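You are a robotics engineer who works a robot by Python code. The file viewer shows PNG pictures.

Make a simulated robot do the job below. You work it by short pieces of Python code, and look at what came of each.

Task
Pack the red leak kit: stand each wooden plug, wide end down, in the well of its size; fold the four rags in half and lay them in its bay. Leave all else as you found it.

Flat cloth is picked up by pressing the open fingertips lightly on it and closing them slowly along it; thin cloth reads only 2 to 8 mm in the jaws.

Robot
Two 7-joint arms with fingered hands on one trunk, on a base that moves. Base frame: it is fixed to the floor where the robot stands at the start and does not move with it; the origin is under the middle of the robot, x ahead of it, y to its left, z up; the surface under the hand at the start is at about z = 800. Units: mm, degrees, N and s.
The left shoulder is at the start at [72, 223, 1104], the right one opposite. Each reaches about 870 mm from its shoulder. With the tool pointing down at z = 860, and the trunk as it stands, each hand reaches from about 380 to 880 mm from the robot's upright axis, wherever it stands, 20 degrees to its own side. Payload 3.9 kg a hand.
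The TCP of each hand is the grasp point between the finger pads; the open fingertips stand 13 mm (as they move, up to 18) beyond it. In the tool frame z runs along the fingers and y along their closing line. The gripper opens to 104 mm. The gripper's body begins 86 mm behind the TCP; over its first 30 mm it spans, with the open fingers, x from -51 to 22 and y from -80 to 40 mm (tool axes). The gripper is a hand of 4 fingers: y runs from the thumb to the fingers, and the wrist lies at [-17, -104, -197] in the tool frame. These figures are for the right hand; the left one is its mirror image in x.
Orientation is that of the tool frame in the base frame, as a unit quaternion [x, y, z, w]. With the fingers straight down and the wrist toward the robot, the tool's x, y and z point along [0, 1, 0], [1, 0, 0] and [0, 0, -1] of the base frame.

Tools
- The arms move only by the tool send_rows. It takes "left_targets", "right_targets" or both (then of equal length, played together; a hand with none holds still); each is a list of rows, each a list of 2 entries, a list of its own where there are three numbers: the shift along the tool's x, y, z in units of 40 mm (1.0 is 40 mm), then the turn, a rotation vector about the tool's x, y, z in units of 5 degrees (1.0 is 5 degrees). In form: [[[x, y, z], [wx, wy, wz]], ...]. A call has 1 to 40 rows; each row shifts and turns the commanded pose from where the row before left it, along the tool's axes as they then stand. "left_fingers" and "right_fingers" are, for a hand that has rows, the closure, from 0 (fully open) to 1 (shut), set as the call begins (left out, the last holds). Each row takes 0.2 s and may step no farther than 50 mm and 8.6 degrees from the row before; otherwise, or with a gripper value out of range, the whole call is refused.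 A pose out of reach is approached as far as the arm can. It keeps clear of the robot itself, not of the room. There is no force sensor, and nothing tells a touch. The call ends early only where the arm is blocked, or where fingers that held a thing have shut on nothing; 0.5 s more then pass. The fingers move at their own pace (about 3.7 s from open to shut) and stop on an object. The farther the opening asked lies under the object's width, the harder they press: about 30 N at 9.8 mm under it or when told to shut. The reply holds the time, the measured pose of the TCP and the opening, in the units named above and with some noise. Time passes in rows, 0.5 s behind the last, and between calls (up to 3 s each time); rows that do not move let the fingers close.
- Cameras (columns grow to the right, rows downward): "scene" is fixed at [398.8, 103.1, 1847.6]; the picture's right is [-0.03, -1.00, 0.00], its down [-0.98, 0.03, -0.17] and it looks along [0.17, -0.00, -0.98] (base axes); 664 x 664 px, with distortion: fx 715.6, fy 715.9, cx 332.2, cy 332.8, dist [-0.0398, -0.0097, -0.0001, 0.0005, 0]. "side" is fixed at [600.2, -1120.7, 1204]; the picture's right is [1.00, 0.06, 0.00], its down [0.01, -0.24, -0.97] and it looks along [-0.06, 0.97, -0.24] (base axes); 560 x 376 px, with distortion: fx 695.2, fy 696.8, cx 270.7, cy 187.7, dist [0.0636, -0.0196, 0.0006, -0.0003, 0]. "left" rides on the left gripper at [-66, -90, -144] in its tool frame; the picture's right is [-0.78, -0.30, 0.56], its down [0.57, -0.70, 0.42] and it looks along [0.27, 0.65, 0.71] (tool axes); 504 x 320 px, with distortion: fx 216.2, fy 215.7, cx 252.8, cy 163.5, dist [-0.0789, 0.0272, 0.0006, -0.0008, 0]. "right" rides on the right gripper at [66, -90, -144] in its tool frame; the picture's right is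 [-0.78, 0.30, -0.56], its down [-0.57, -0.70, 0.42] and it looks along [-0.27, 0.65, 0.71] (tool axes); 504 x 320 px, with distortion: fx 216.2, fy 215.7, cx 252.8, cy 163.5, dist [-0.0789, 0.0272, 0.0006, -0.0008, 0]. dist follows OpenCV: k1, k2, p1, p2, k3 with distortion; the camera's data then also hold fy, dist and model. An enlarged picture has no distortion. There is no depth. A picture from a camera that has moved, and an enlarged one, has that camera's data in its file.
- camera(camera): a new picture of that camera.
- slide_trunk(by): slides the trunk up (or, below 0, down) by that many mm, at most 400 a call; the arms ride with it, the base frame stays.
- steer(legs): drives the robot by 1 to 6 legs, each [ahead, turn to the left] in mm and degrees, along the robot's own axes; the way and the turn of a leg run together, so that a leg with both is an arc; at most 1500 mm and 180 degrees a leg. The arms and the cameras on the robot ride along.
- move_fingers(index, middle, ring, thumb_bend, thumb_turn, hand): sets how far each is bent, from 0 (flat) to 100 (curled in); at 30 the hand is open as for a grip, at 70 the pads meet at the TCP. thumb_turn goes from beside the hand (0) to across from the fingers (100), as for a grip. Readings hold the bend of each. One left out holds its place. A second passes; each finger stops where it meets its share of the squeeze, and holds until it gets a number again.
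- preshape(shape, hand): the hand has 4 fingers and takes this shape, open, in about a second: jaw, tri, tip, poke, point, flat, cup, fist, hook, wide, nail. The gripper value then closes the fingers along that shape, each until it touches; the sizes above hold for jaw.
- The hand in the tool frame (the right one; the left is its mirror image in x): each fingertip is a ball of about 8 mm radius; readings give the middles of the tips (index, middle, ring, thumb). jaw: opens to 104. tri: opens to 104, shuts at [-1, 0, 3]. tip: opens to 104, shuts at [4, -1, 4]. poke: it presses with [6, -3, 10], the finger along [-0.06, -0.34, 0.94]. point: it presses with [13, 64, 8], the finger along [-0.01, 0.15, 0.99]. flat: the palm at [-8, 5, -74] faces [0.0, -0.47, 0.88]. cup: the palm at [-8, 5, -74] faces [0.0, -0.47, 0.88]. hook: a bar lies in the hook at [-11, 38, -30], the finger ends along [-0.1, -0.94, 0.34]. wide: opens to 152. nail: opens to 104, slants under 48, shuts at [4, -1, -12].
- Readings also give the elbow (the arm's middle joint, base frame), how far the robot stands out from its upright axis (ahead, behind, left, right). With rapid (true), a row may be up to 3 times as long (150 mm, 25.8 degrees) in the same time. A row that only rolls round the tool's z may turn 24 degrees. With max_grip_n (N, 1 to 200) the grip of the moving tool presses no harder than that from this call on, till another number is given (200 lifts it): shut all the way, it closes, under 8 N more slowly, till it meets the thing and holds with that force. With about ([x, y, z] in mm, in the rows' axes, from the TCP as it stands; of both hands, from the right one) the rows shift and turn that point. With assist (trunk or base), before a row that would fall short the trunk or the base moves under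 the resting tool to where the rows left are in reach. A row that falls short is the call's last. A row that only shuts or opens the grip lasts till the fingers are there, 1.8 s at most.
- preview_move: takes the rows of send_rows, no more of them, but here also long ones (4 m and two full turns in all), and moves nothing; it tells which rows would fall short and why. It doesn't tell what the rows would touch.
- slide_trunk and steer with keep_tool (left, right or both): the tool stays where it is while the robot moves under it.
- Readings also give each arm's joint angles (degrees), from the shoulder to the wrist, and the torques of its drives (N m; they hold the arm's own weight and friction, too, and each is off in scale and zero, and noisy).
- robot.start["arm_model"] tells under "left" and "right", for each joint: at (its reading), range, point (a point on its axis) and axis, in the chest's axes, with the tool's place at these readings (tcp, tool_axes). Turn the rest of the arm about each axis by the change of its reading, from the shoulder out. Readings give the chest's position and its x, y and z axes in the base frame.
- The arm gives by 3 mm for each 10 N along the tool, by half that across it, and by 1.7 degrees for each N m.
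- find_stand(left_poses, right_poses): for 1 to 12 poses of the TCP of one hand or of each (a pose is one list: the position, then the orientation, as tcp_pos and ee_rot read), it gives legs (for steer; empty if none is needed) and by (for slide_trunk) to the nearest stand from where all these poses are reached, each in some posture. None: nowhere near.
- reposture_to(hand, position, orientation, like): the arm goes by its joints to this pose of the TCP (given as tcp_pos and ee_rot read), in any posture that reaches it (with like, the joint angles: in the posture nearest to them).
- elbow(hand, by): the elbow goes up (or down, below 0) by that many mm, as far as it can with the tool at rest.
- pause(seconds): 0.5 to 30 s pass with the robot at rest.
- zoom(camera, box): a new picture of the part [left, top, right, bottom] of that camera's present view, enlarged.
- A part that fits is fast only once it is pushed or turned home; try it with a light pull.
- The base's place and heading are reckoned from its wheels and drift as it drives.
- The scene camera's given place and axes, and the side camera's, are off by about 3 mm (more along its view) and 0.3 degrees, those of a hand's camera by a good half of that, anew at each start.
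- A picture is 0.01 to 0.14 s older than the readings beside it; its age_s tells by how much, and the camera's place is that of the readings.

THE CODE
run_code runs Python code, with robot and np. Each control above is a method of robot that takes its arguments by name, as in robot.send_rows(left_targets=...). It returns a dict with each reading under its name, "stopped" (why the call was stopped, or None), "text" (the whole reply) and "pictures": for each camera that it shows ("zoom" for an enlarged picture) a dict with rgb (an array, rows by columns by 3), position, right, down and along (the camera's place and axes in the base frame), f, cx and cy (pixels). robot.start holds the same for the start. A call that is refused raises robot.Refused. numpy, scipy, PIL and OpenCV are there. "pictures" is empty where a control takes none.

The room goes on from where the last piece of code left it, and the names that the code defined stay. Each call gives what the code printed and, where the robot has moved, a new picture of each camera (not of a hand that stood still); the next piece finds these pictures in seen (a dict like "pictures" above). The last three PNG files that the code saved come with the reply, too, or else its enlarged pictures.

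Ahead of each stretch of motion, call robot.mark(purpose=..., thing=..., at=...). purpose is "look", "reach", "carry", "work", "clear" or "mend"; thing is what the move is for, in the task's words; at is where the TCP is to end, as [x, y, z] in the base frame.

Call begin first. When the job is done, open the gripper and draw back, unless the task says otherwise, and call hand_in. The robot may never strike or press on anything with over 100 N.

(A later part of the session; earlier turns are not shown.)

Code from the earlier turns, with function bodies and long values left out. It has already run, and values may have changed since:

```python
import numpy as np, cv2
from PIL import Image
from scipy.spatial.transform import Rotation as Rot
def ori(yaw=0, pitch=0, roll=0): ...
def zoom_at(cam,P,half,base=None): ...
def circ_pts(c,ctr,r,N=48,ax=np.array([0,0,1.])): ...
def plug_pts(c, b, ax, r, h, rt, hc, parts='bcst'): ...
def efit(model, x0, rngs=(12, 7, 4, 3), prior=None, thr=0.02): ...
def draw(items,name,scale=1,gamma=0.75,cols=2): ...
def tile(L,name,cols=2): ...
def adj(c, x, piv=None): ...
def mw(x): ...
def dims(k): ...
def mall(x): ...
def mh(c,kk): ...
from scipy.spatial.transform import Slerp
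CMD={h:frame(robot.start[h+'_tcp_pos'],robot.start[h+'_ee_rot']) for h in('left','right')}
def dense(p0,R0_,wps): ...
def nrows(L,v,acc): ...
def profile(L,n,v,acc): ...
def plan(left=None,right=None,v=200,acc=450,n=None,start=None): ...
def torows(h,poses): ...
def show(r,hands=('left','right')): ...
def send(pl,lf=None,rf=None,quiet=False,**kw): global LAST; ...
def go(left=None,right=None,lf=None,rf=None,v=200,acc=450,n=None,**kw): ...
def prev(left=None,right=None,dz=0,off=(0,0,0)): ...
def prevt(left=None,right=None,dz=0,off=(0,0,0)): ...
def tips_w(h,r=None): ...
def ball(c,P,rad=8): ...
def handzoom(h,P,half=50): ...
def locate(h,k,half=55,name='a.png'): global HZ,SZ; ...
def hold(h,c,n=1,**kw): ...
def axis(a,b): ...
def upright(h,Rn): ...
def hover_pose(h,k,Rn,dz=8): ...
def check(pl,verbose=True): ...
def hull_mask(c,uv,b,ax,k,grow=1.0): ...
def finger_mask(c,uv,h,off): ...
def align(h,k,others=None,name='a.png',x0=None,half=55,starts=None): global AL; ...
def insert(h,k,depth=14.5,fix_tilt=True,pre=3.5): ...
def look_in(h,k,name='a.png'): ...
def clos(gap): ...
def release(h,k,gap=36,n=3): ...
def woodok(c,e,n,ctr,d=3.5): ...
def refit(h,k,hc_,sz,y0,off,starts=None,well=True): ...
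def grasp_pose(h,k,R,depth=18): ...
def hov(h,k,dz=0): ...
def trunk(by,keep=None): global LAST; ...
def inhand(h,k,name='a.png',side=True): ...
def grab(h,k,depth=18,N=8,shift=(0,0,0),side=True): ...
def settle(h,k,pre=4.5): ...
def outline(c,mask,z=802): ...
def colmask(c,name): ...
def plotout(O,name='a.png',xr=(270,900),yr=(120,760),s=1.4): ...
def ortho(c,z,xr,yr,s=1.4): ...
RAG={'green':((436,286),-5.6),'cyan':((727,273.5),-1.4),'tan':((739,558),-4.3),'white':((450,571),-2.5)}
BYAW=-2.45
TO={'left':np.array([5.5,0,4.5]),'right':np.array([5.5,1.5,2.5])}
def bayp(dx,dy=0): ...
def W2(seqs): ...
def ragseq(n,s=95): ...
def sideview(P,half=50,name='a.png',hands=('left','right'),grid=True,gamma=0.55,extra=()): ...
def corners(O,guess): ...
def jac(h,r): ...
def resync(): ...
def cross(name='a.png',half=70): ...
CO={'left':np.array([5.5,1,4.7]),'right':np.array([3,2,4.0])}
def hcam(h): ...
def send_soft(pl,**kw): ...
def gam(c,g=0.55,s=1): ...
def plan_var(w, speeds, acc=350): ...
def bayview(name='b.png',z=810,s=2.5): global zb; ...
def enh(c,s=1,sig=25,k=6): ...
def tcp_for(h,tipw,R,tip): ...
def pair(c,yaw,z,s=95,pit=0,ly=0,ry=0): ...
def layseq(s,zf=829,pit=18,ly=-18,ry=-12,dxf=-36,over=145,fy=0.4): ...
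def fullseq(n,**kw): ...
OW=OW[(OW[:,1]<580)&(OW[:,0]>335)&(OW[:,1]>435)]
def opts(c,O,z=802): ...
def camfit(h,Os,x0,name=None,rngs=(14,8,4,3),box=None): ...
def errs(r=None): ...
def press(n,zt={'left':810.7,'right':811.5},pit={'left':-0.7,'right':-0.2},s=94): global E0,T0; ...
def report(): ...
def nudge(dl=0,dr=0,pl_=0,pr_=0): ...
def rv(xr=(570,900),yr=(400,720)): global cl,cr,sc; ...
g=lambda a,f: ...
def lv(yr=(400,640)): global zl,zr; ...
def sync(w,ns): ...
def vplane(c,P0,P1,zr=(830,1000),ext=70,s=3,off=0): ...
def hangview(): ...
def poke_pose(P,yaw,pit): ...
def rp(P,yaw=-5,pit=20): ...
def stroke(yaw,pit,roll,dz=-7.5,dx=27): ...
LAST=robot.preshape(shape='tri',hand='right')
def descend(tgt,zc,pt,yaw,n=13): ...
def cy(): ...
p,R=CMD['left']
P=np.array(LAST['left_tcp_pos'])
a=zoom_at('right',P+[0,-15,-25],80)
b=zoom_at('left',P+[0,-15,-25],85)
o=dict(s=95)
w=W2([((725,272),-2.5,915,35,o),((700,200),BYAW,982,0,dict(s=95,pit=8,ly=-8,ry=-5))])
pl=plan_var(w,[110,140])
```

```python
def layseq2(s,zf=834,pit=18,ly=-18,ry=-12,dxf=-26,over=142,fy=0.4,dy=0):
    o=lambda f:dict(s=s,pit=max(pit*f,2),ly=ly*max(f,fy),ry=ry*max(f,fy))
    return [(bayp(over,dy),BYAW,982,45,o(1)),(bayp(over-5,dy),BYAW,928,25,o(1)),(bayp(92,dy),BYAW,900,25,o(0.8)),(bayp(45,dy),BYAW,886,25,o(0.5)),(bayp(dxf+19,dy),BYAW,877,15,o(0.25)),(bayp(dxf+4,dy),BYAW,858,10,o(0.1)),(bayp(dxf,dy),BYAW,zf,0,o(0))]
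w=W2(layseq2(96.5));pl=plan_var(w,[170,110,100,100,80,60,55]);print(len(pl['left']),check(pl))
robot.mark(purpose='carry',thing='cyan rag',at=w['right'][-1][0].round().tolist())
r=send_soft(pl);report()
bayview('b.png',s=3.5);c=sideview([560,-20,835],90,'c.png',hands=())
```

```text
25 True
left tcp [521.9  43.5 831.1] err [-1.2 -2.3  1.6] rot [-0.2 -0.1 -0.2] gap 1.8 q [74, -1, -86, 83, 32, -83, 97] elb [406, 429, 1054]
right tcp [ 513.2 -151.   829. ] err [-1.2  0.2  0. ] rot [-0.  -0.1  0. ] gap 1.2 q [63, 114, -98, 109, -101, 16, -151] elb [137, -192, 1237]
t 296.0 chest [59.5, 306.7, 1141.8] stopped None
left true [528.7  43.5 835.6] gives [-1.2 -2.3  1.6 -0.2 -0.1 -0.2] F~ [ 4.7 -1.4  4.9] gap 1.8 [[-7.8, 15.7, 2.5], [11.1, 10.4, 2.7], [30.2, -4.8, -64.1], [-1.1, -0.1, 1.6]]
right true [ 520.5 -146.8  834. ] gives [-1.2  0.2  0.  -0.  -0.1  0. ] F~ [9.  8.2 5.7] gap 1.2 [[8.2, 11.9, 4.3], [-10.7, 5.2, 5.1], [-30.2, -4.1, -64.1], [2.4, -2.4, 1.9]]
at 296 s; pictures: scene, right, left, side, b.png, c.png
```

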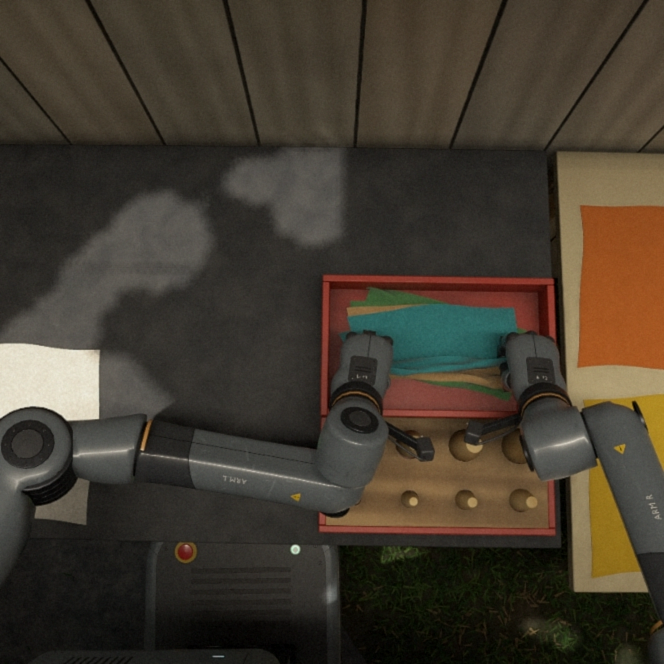

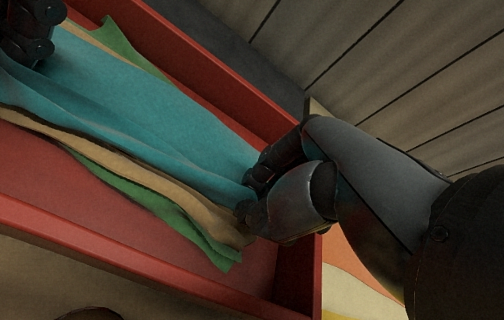

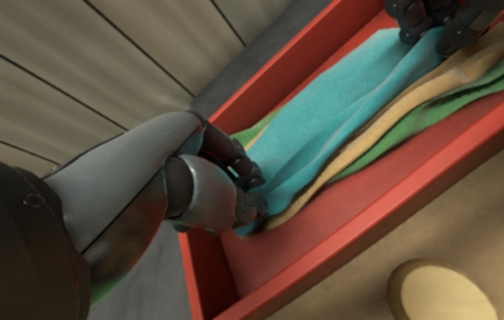

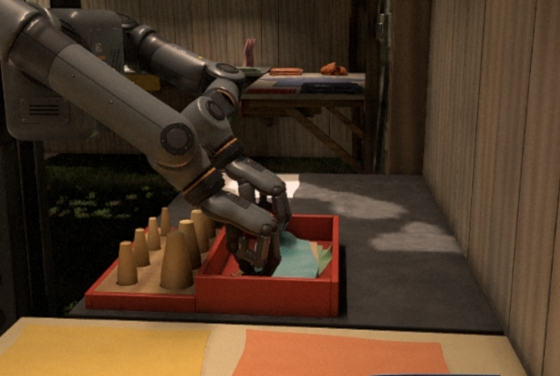

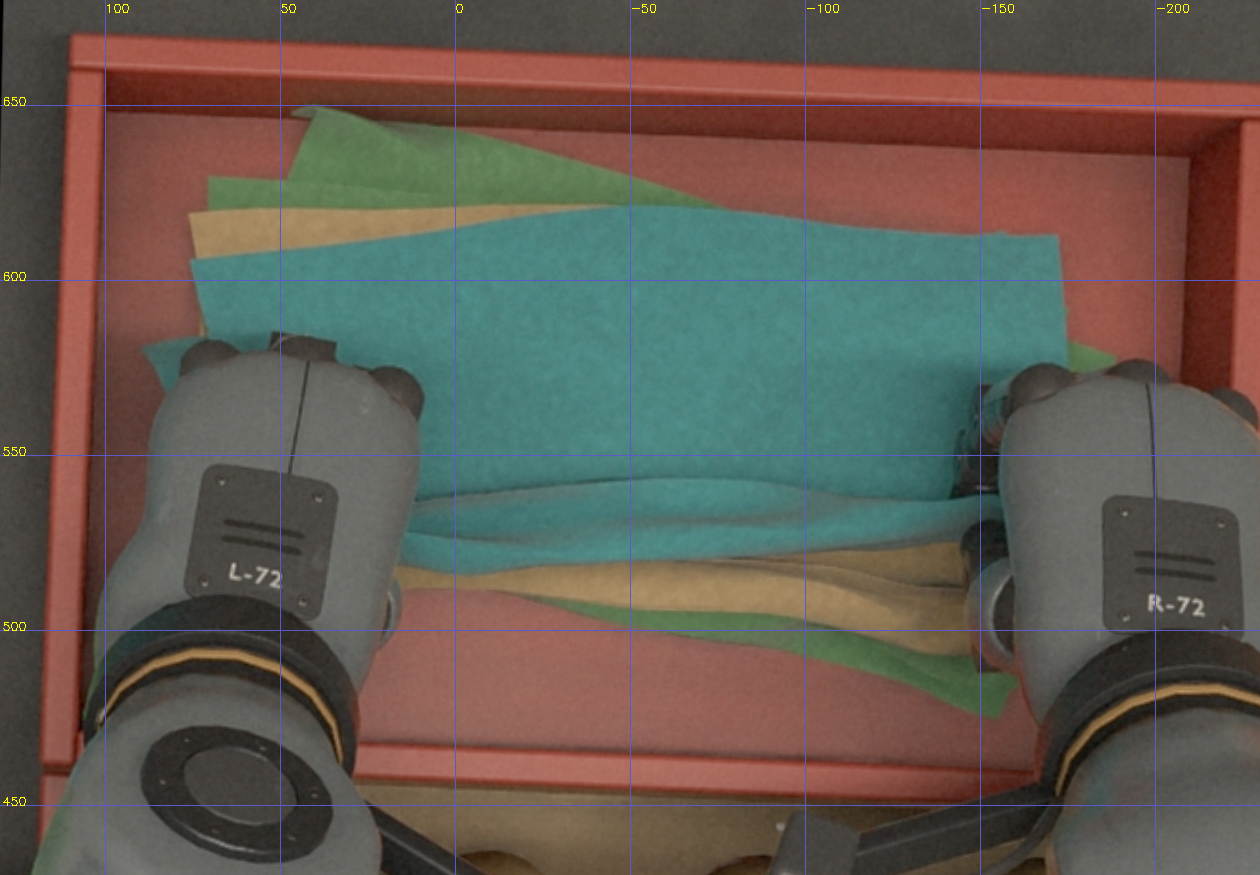

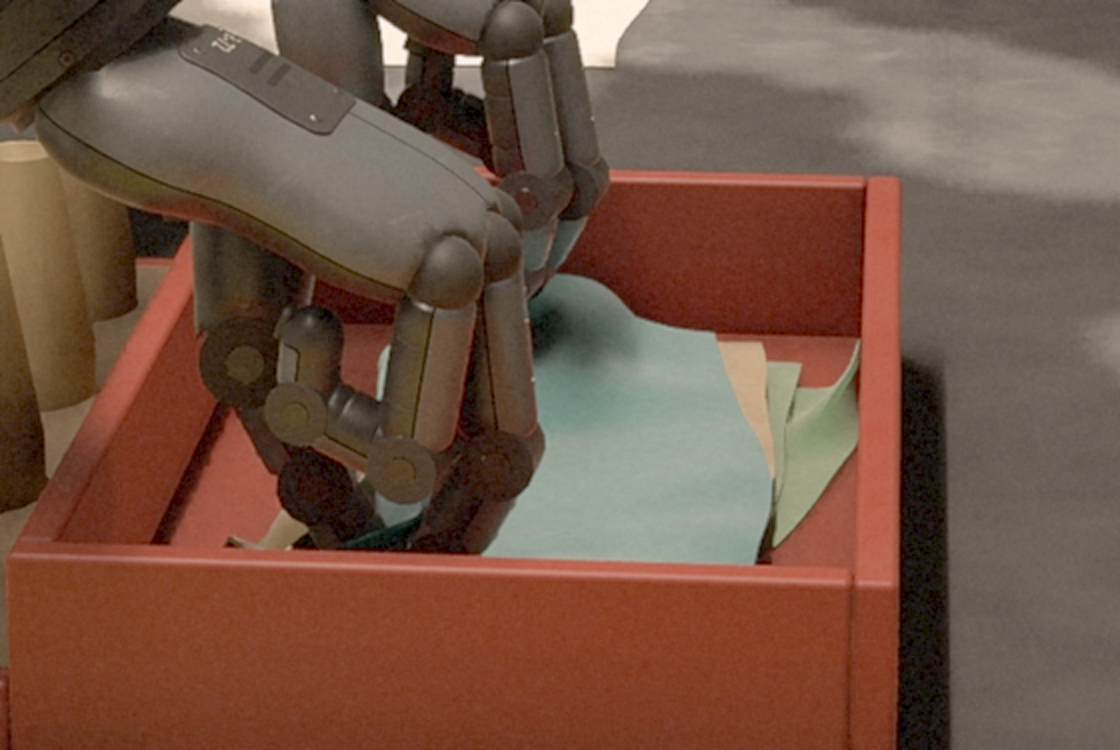

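```python
o=dict(s=96.5,pit=2,ly=-7.2,ry=-4.8)
seq=[(bayp(-27),BYAW,835),(bayp(-30),BYAW,836),(bayp(-34),BYAW,837),(bayp(-37),BYAW,839),(bayp(-39),BYAW,844),(bayp(-39),BYAW,856),(bayp(-37),BYAW,875)]
pl={h:[pair(*s_,**o)[h] for s_ in seq] for h in CMD}
keep=dict(CMD)
for h in CMD: CMD[h]=pl[h][-1]
cw,yw=RAG['white']
w=W2([(bayp(-20,15),BYAW,940,45,dict(s=96,pit=3,ly=-9,ry=-7)),((530,300),-2.5,945,90,dict(s=96,pit=2,ly=-4,ry=-3)),((452,572),-2.5,905,0,dict(s=96))])
p2=plan(w['left'],w['right'],v=240,acc=450);CMD.update(keep)
print(len(p2['left']),check({h:pl[h]+p2[h] for h in CMD}))
robot.mark(purpose='clear',thing='cyan rag',at=pl['right'][-1][0].round().tolist())
r=send_soft(pl,lf=clos(30),rf=clos(30),quiet=True)
robot.mark(purpose='reach',thing='white rag',at=w['right'][-1][0].round().tolist())
r=send_soft(p2,lf=clos(60),rf=clos(60))
bayview('a.png',s=3.5);c=sideview([560,-20,835],90,'c.png',hands=());rv((300,610),(410,730))
```

```text
left hand would fall short: row 21, 22 (row 21: the arm would meet the robot's body; short by 34.0 mm and 1.0 degrees; another posture of the arm reaches the last pose; w
18 False
t: 302.2
left_tcp_pos: [492.2, 521.6, 921.1]
left_ee_rot: [0.737, 0.676, 0.007, 0.01]
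left_finger_gap: 60.8
left_shape: tri
left_bend: [46.0, 46.0, 95.0, 48.0, 99.0]
left_fingertips: [[-10.1, 39.7, 3.8], [11.1, 38.3, 4.0], [29.9, -6.7, -53.5], [-0.1, -39.9, 2.9]]
left_joint angles: [0.6, -8.9, -7.8, 143.9, -9.3, -106.6, -5.2]
left_joint torques: [5.01, -1.08, -1.11, 7.34, -0.26, 0.53, 0.03]
left_elbow: [163.8, 480.0, 857.0]
left hand out of reach, approached as far as the arm can: row 14 (row 14: the arm would meet the robot's body; short by 34.0 mm and 1.0 degrees)
right_tcp_pos: [473.1, 358.3, 915.4]
right_ee_rot: [0.732, 0.681, 0.003, 0.006]
right_finger_gap: 61.4
right_shape: tri
right_bend: [46.0, 46.0, 95.0, 47.0, 100.0]
right_fingertips: [[9.8, 38.9, 3.9], [-11.5, 38.8, 4.1], [-29.4, -7.3, -54.5], [0.2, -40.2, 2.6]]
right_joint angles: [90.0, 36.8, -78.8, 117.6, -124.0, 91.8, -76.4]
right_joint torques: [14.19, 4.27, 6.26, -0.74, -0.15, -0.23, 0.18]
right_elbow: [430.0, 22.0, 1187.9]
left joints allow a turn about the tool's z of: [0.0, 0.0]
right joints allow a turn about the tool's z of: [0.0, -70.0]
trunk travel left (down, up): [-595.0, 345.0]
robot x, y, heading: [58.2, 310.3, -0.4]
stands out: [500.0, 240.0, 290.0, 340.0]
chest position: [59.9, 306.9, 1142.0]
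chest axes: [[1.0, -0.0087, -0.0002], [0.0087, 1.0, 0.0002], [0.0002, -0.0002, 1.0]]
left tcp [492.2 521.6 921.1] err [  42.8 -146.3   20.6] rot [-0.3 -1.4 -2.4] gap 60.8 q [1, -9, -8, 144, -9, -107, -5] elb [164, 480, 857]
right tcp [473.1 358.3 915.4] err [  32.6 -113.6   15.4] rot [-0.3 -0.7 -1.6] gap 61.4 q [90, 37, -79, 118, -124, 92, -76] elb [430, 22, 1188]
t 302.2 chest [59.9, 306.9, 1142.0] stopped None
at 302 s; pictures: scene, right, left, side, a.png, c.png, b.png
```

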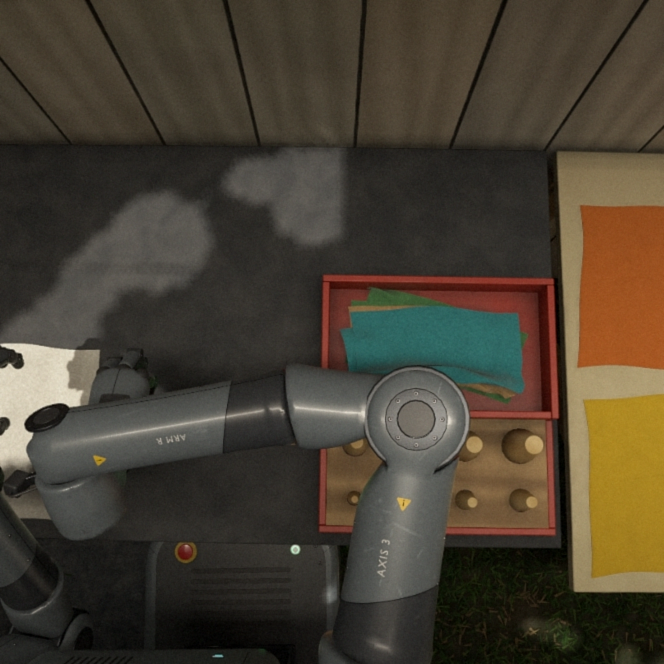

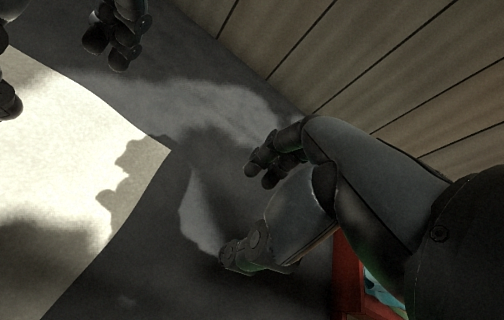

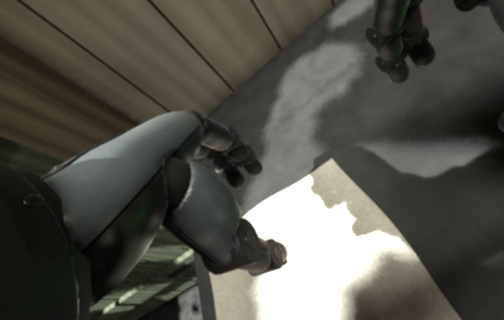

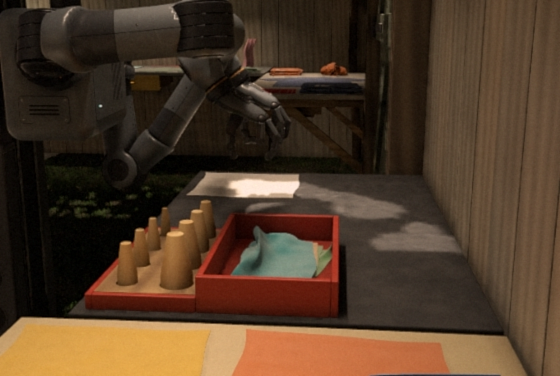

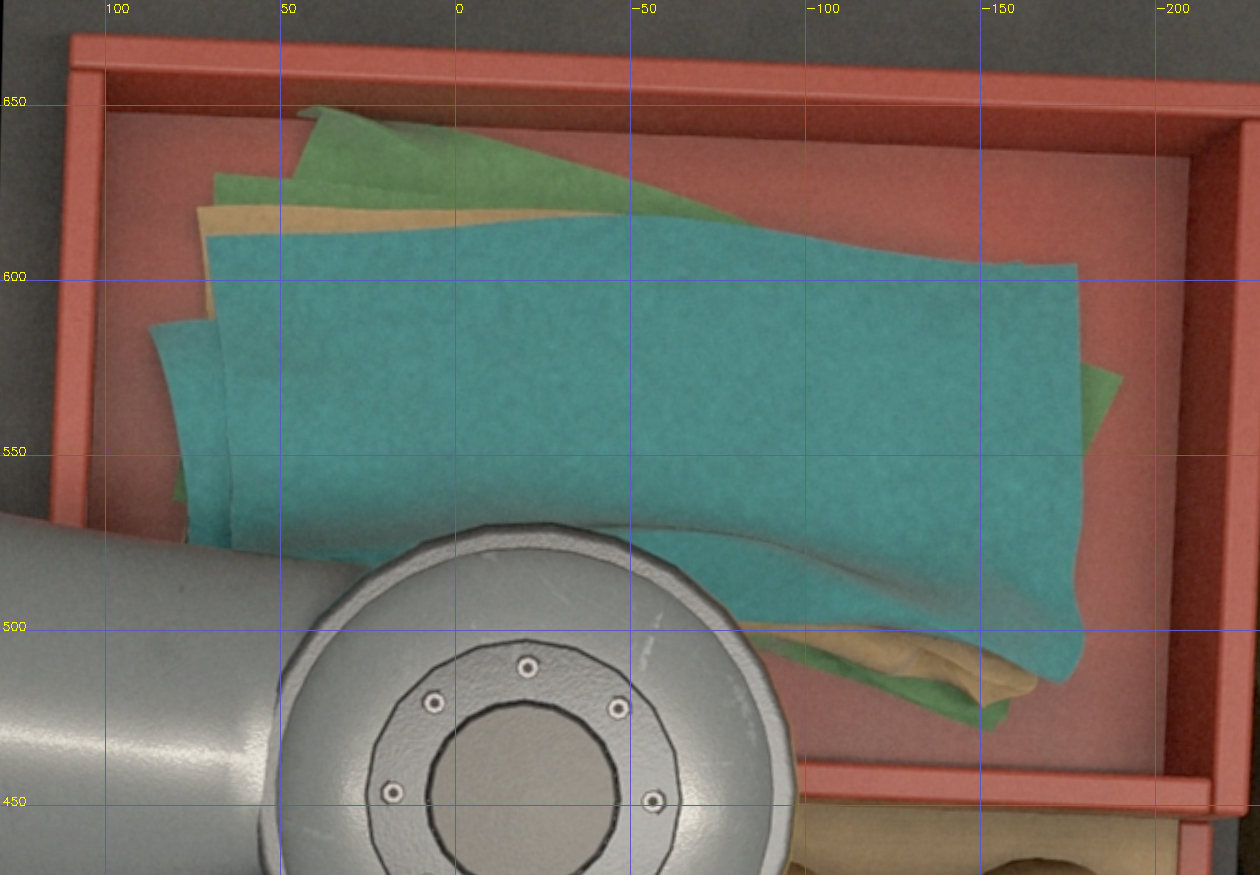

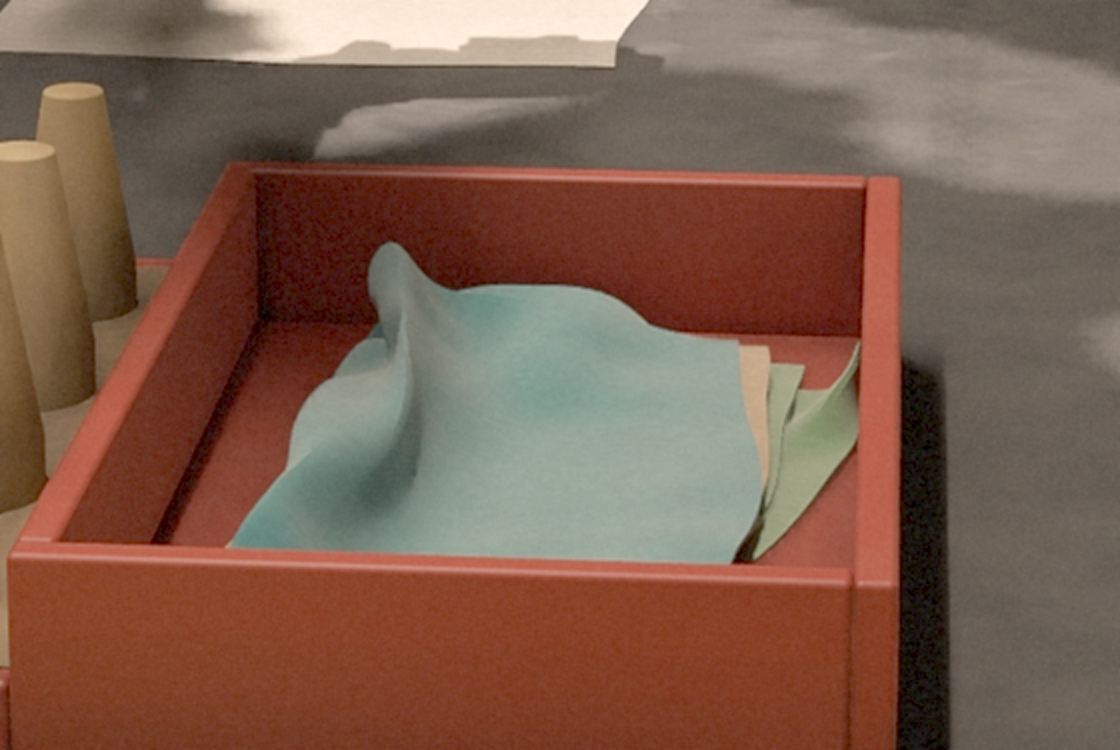

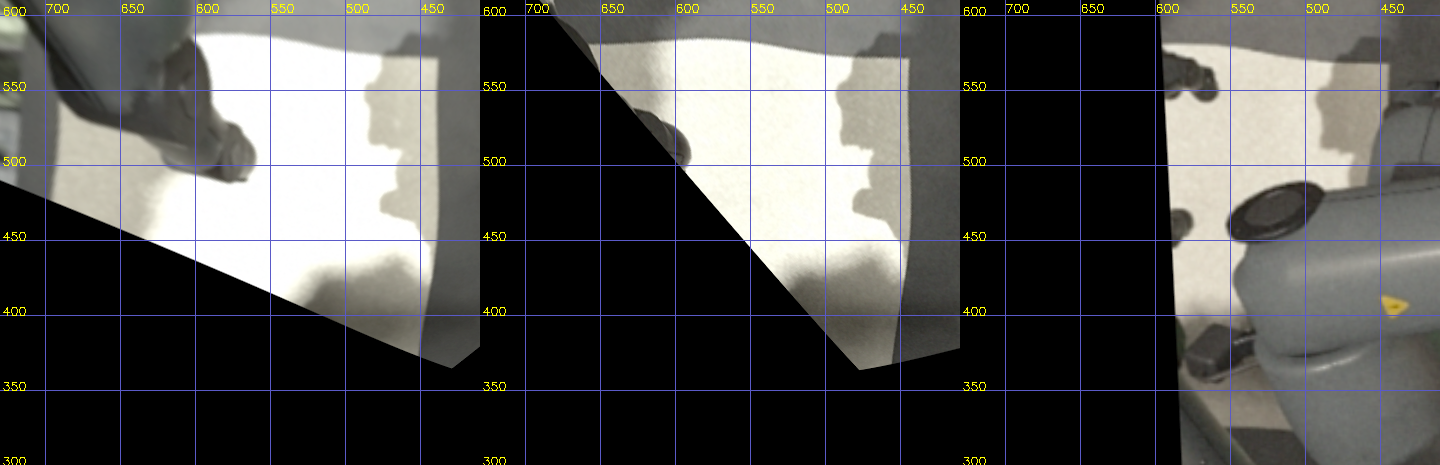

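```python
G=pair((452,572),-2.5,905,s=96)
for nm,wl in dict(direct=[(*G['left'],0)],fwd=[(np.array([540,600,930.]),G['left'][1],40),(*G['left'],0)],fwd2=[(np.array([560,680,940.]),G['left'][1],40),(*G['left'],0)]).items():
    pl=plan(wl,None,v=200)
    t=robot.preview_move(left_targets=torows('left',pl['left']))['text'];print(nm,t[:400])
print(robot.start['arm_model']['left'])
```

```text
direct left hand would fall short: row 1, 2, 3, 4, 5, 6, 7 (row 1: the arm would meet the robot's body; short by 6.0 mm and 0.0 degrees; another posture of the arm reaches the last pose; with assist the robot looks for a place from which the rows are in reach)
left fingertips at the last pose, as now bent (base frame): [[487.0, 656.0, 897.0], [488.0, 677.0, 897.0], [443.0, 698.0, 955.0], [408.0, 669.0, 8
fwd every row is in reach
left fingertips at the last pose, as now bent (base frame): [[487.0, 656.0, 897.0], [488.0, 677.0, 897.0], [443.0, 698.0, 955.0], [408.0, 669.0, 898.0]]
fwd2 every row is in reach
left fingertips at the last pose, as now bent (base frame): [[487.0, 656.0, 897.0], [488.0, 677.0, 897.0], [443.0, 698.0, 955.0], [408.0, 670.0, 898.0]]
{'at': [4.18, 67.73, 22.39, 131.74, 67.81, -93.88, 31.63], 'range': [[-66.0, 170.0], [-23.0, 147.0], [-147.0, 147.0], [2.0, 144.0], [-164.0, 164.0], [-115.0, 115.0], [-172.0, 172.0]], 'point': [[69.8, 153.4, 0.1], [71.3, 222.9, 0.2], [75.3, 303.2, -32.6], [111.6, 494.1, -96.6], [200.4, 460.1, -35.4], [375.1, 391.4, 113.8], [407.8, 391.1, 69.6]], 'axis': [[0.0, -0.9553, -0.2956], [0.9973, -0.0215, 0.0698], [-0.0464, -0.9249, 0.3773], [0.4321, -0.3591, -0.8272], [-0.6412, 0.5227, -0.5618], [-0.424, -0.8516, -0.3083], [-0.5948, 0.0051, 0.8039]], 'slides': [False, False, False, False, False, False, False], 'tcp': [477.8, 373.5, -83.6],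 'tool_axes': [[0.0028, 1.0, -0.0043], [1.0, -0.0028, -0.0087], [-0.0087, -0.0043, -1.0]]}
at 302 s; pictures: scene, side
```

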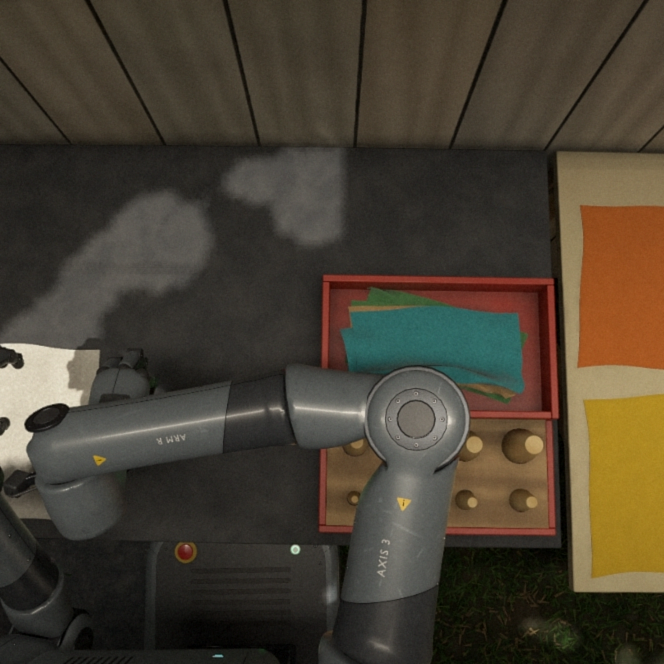

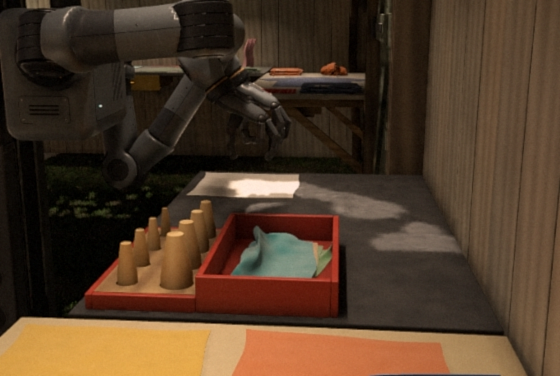

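```python
cw=(448,572)
seq=[(cw,-2.5,905,0,dict(s=96)),(cw,-2.5,810,0,dict(s=96)),(cw,-2.5,855,0,dict(s=96)),((500,565),-2.5,915,0,dict(s=96)),((600,500),-2.5,975,0,dict(s=96,pit=4)),((690,200),BYAW,982,0,dict(s=96,pit=8,ly=-8,ry=-5))]+layseq2(96)
w=W2(seq)
wl=[(np.array([535,600,930.]),G['left'][1],40)]+w['left'];wr=[(np.array([490,410,918.]),G['right'][1],40)]+w['right']
print(prevt(wl,wr))
pl=plan([wl[0],(*G['left'],0)],[wr[0],(*G['right'],0)],v=160);print(len(pl['left']),check(pl),[round(np.linalg.norm(a[0]-b[0])) for a,b in zip(pl['left'],pl['right'])])
```

```text
left hand would fall short: row 2 (row 2: the arm would meet the robot's body; short by 12.0 mm and 0.0 degrees; another posture of the arm reaches th | right hand would fall short: row 2 (row 2: the arm would meet the other arm; short by 7.0 mm and 0.0 degrees; another posture of the arm reaches the l
9 True [167, 173, 181, 188, 192, 193, 194, 196, 196]
at 302 s; pictures: scene, side
```

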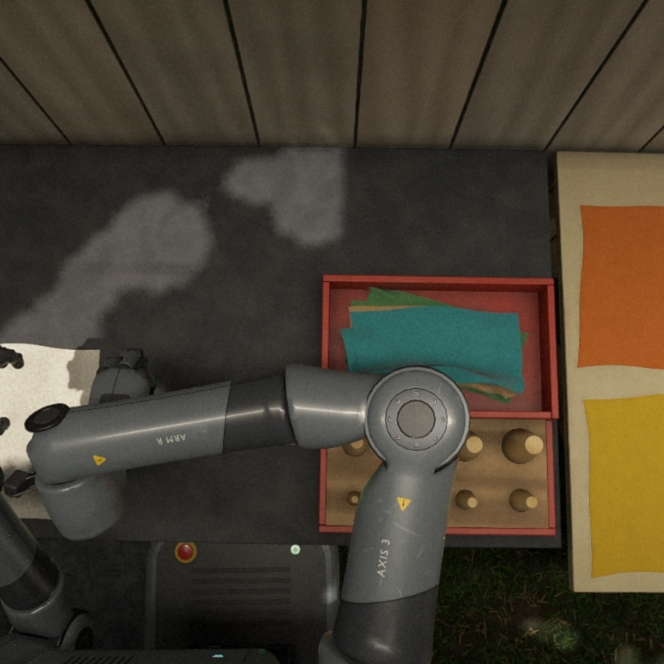

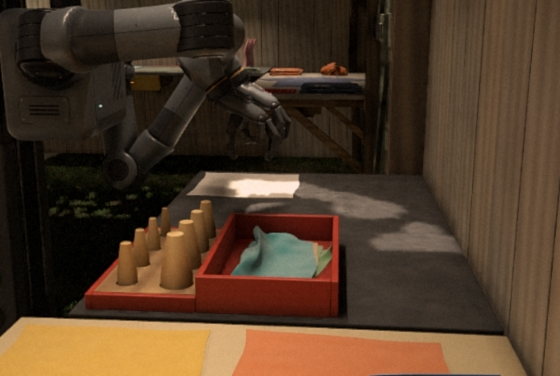

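```python
G=pair((452,572),-2.5,885,s=96)
pl=plan([(np.array([530,610,918.]),G['left'][1],50),(*G['left'],0)],[(np.array([485,420,908.]),G['right'][1],40),(*G['right'],0)],v=150)
ok=check(pl);print(len(pl['left']),ok)
if ok:
    robot.mark(purpose='reach',thing='white rag',at=G['right'][0].round().tolist())
    r=send_soft(pl)
    xl,ml=camfit('left',[OW],np.r_[CO['left'],0,0,0]);xr,mr=camfit('right',[OW],np.r_[CO['right'],0,0,0])
    rv((300,610),(410,730));print(OW[::10])
```

```text
9 True
left tcp [448.5 666.8 881.1] err [-0.9 -1.1  0.6] rot [-0.1  0.1  0.3] gap 60.8 q [-1, -8, 25, 144, 11, -106, -23] elb [152, 504, 853]
right tcp [439.8 471.2 881. ] err [-0.7 -0.7  1. ] rot [ 0.1 -0.2  0.1] gap 61.4 q [91, 13, -80, 100, -127, 94, -72] elb [434, 140, 1158]
t 305.3 chest [60.1, 306.8, 1142.1] stopped None
left [1.72, 6.28, 4.79, -0.0, -0.0, 0.03] (0.24, 43, 44)
right [2.06, 6.93, 7.99, -0.01, -0.01, -1.15] (0.15, 53, 57)
[[385.6 579.4]
 [392.  563.1]
 [368.9 563.7]
 [366.  551.4]
 [363.8 532.1]
 [368.3 510.6]
 [356.  497. ]
 [373.7 488.1]
 [353.1 480.4]
 [351.7 461.2]
 [364.3 456.4]
 [389.9 452.9]
 [415.7 448.5]
 [441.7 443.1]
 [468.  442.1]
 [494.6 442. ]
 [515.2 442.7]
 [525.8 435.8]
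 [565.  444.1]
 [568.4 470.4]
 [575.4 494.1]
 [574.2 518.3]
 [579.5 545.6]
 [581.2 572.7]]
at 305 s; pictures: scene, right, left, side, b.png
```

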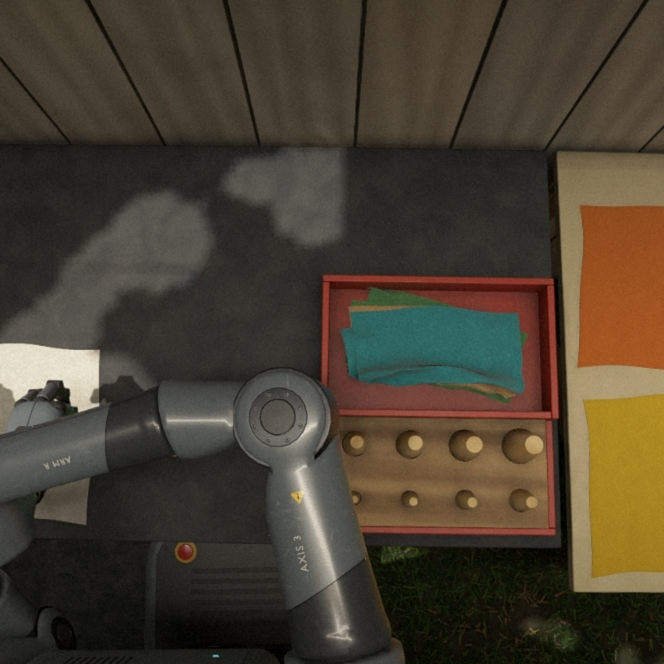

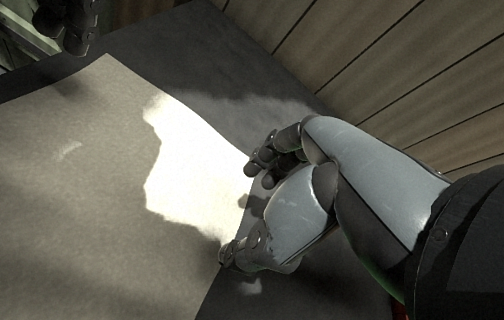

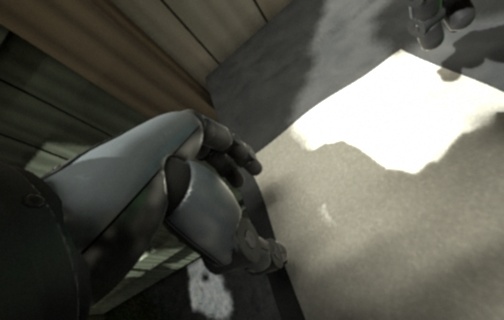

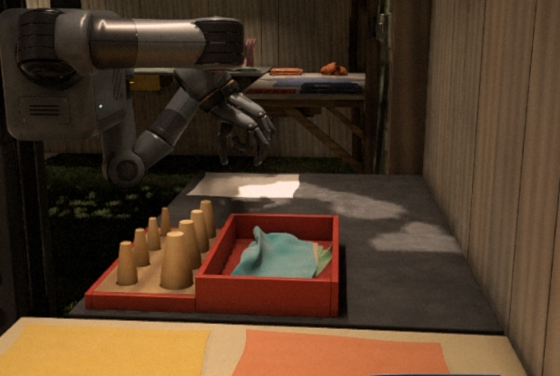

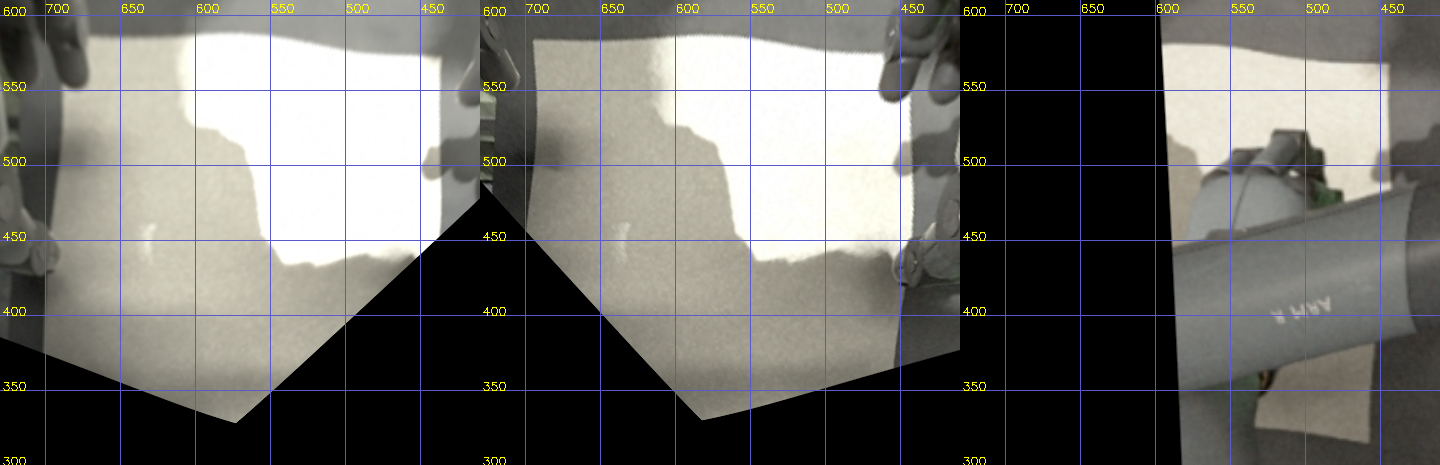

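```python
TOsave={h:TO[h].copy() for h in TO}
TO['left']=np.array([1.5,6.3,4.5]);TO['right']=np.array([2,5,5.0]);CO['left']=np.array([1.5,6.5,4.8]);CO['right']=np.array([2.,6.5,8.])
tgt={'left':np.array([453.0,670.0]),'right':np.array([443.2,474.5])};zc={'left':803.0,'right':805.0}
Rt={'left':ori(-4,-0.6,3.5),'right':ori(-1,-0.8,-6.0)}
pl={};n=10
for h in CMD:
    p,R=CMD[h];q=np.r_[tgt[h]-TO[h][:2],zc[h]];sl=Slerp([0,1],Rot.from_matrix([R,Rt[h]]));pl[h]=[]
    for i in range(1,n+1):
        t=i/n;fz=t*t*(3-2*t);u=min(1,t/0.65);fx=u*u*(3-2*u)
        pl[h].append((np.r_[p[:2]+(q-p)[:2]*fx,p[2]+(q[2]-p[2])*fz],sl(fx).as_matrix()))
ok=check(pl);print(ok)
if ok:
    T0={h:np.array(LAST[h+'_joint torques']) for h in CMD}
    robot.mark(purpose='reach',thing='white rag',at=pl['right'][-1][0].round().tolist())
    r=send_soft(pl);report()
    rv((300,610),(410,730));cross(half=85);c=sideview([445,475,812],40,'c.png',hands=())
    for h in CMD: print(h,tips_w(h)+TO[h])
```

```text
True
left tcp [449.8 663.2 809.6] err [-1.7 -0.5  6.6] rot [ 0.  -0.8  0.5] gap 60.5 q [-21, 4, 12, 139, 16, -84, -14] elb [52, 553, 863]
right tcp [439.8 468.8 810.7] err [-1.4 -0.7  5.7] rot [ 0.5 -0.7  0.1] gap 61.8 q [88, 6, -88, 92, -130, 91, -74] elb [427, 164, 1127]
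t 307.5 chest [57.2, 306.3, 1142.7] stopped None
left true [451.3 669.5 814.1] gives [-1.7 -0.5  6.6  0.  -0.8  0.5] F~ [ 3.3 -1.5  7.3] gap 60.5 [[-10.1, 39.7, 3.8], [11.1, 38.3, 4.0], [29.9, -6.7, -53.5], [-0.1, -39.9, 2.9]]
right true [441.8 473.8 815.7] gives [-1.4 -0.7  5.7  0.5 -0.7  0.1] F~ [ 1.9 -0.6 10. ] gap 61.8 [[9.8, 38.9, 3.9], [-11.5, 38.8, 4.1], [-29.4, -7.3, -54.5], [0.2, -40.2, 2.6]]
left [[490.3 657.3 809.8]
 [490.2 678.5 810.9]
 [446.  696.4 869.3]
 [411.5 672.  811. ]]
right [[480.8 482.6 810.8]
 [480.4 461.4 812.6]
 [434.2 449.9 872.8]
 [401.6 474.4 813.2]]
at 308 s; pictures: scene, right, left, side, b.png, a.png, c.png
```

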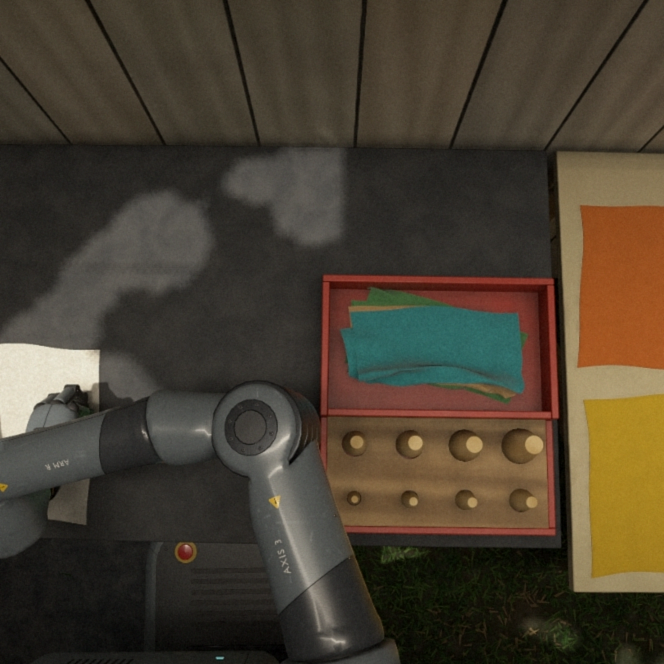

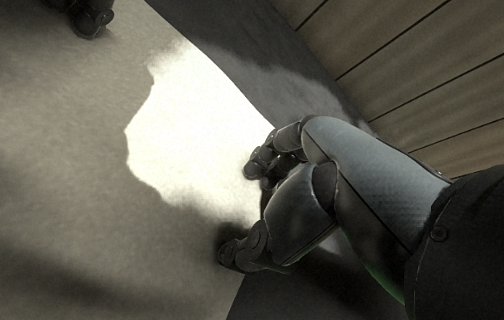

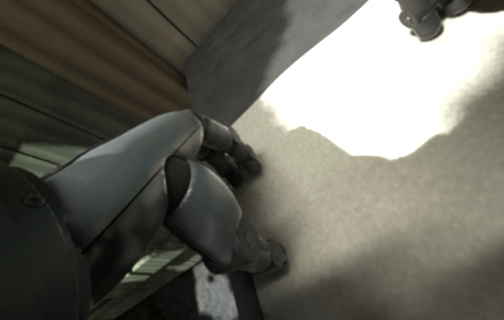

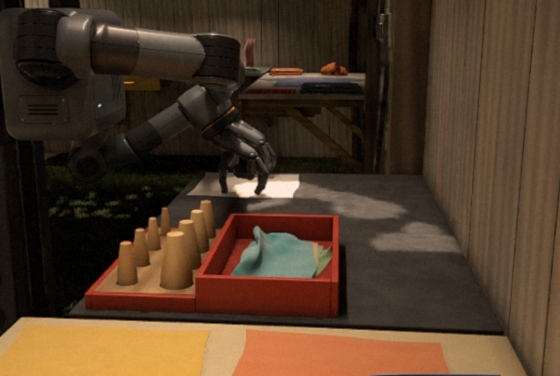

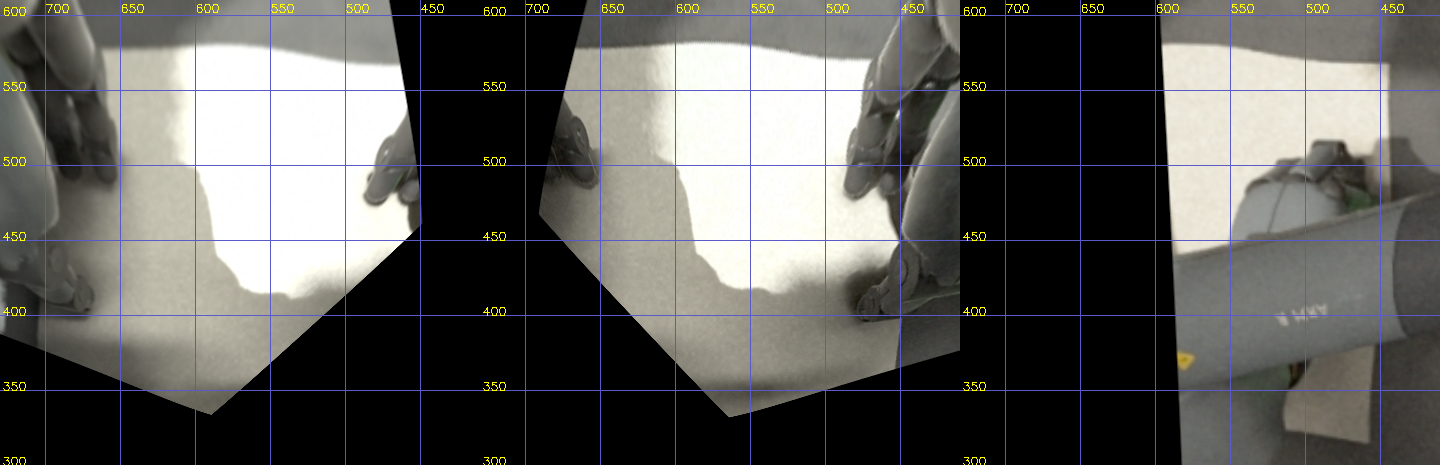

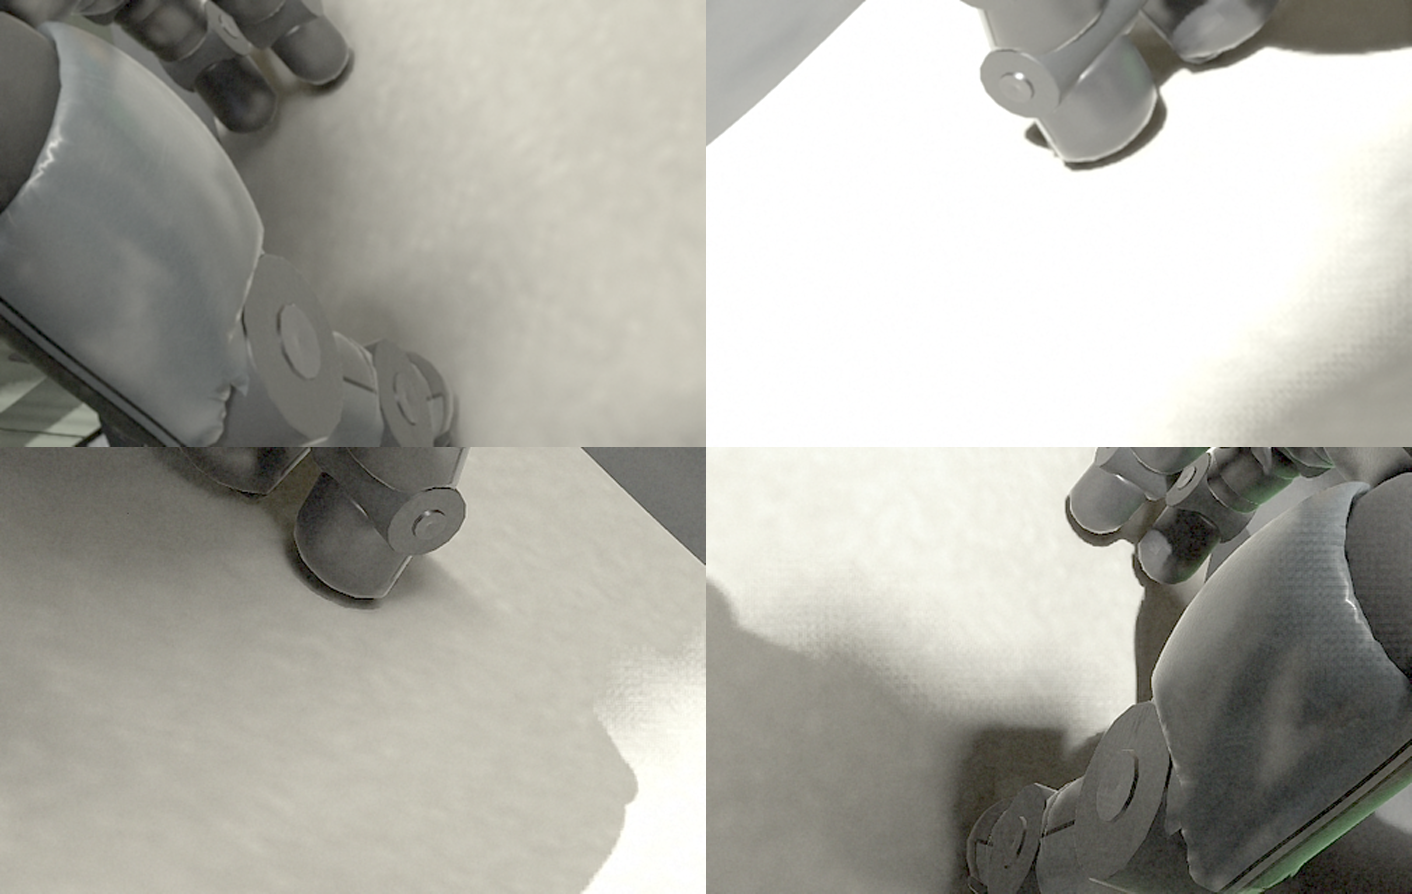

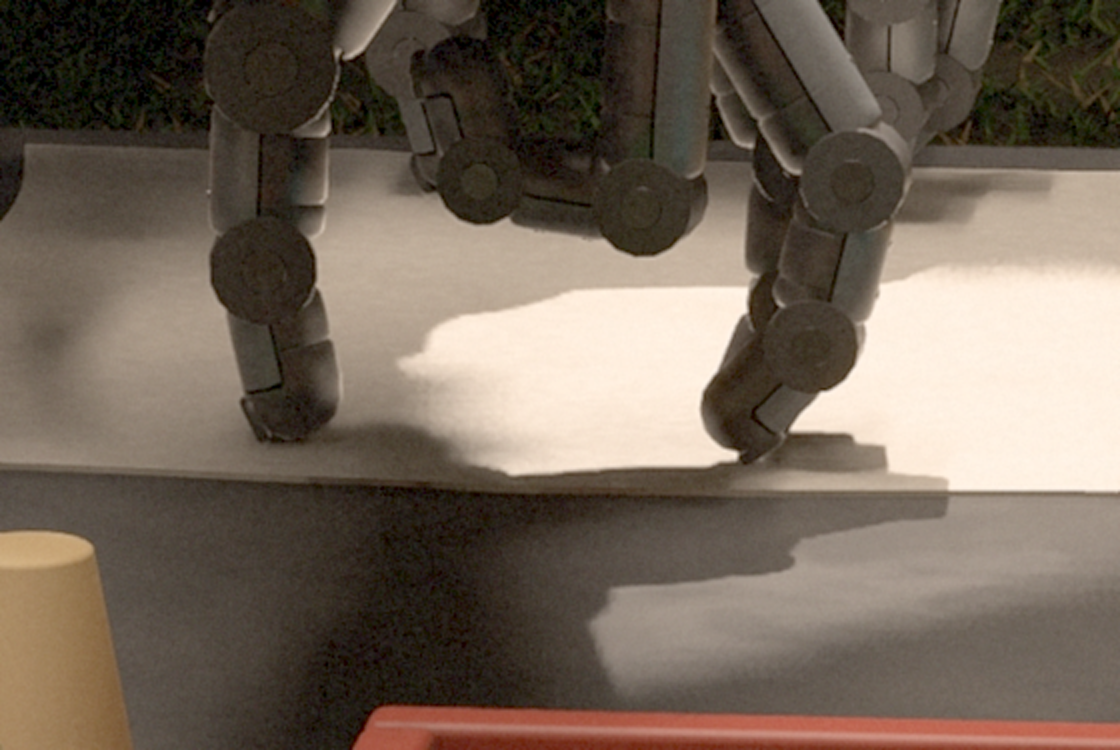

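```python
robot.mark(purpose='work',thing='white rag',at=CMD['right'][0].round().tolist())
pl={h:[(CMD[h][0]+[0,0,dz],CMD[h][1])]*4 for h,dz in(('left',2.8),('right',1.8))}
r=send_soft(pl,lf=clos(60),rf=clos(40),max_grip_n=20);report()
rv((300,610),(410,730));cross(half=85);c=sideview([445,475,812],40,'c.png',hands=())
```

```text
left tcp [450.6 663.1 809.5] err [-0.9 -0.6  3.7] rot [ 0.1 -0.6  0.5] gap 60.5 q [-21, 6, 11, 140, 16, -83, -12] elb [48, 563, 864]
right tcp [442.  469.1 810.7] err [ 0.8 -0.4  3.9] rot [ 0.4 -0.4  0.1] gap 26.2 q [88, 6, -88, 92, -130, 91, -75] elb [427, 163, 1127]
t 308.8 chest [58.8, 306.7, 1141.8] stopped None
left true [452.1 669.4 814. ] gives [-0.9 -0.6  3.7  0.1 -0.6  0.5] F~ [ 3.5 -2.9  2.9] gap 60.5 [[-9.5, 38.4, 3.7], [11.1, 38.3, 4.0], [29.9, -6.7, -53.5], [-0.1, -39.9, 2.9]]
right true [444.  474.1 815.7] gives [ 0.8 -0.4  3.9  0.4 -0.4  0.1] F~ [4.8 1.9 4.6] gap 26.2 [[9.5, 22.1, 3.0], [-11.1, 18.4, 2.1], [-30.2, -8.0, -61.5], [1.2, -12.3, 0.5]]
at 309 s; pictures: scene, right, side, b.png, a.png, c.png
```

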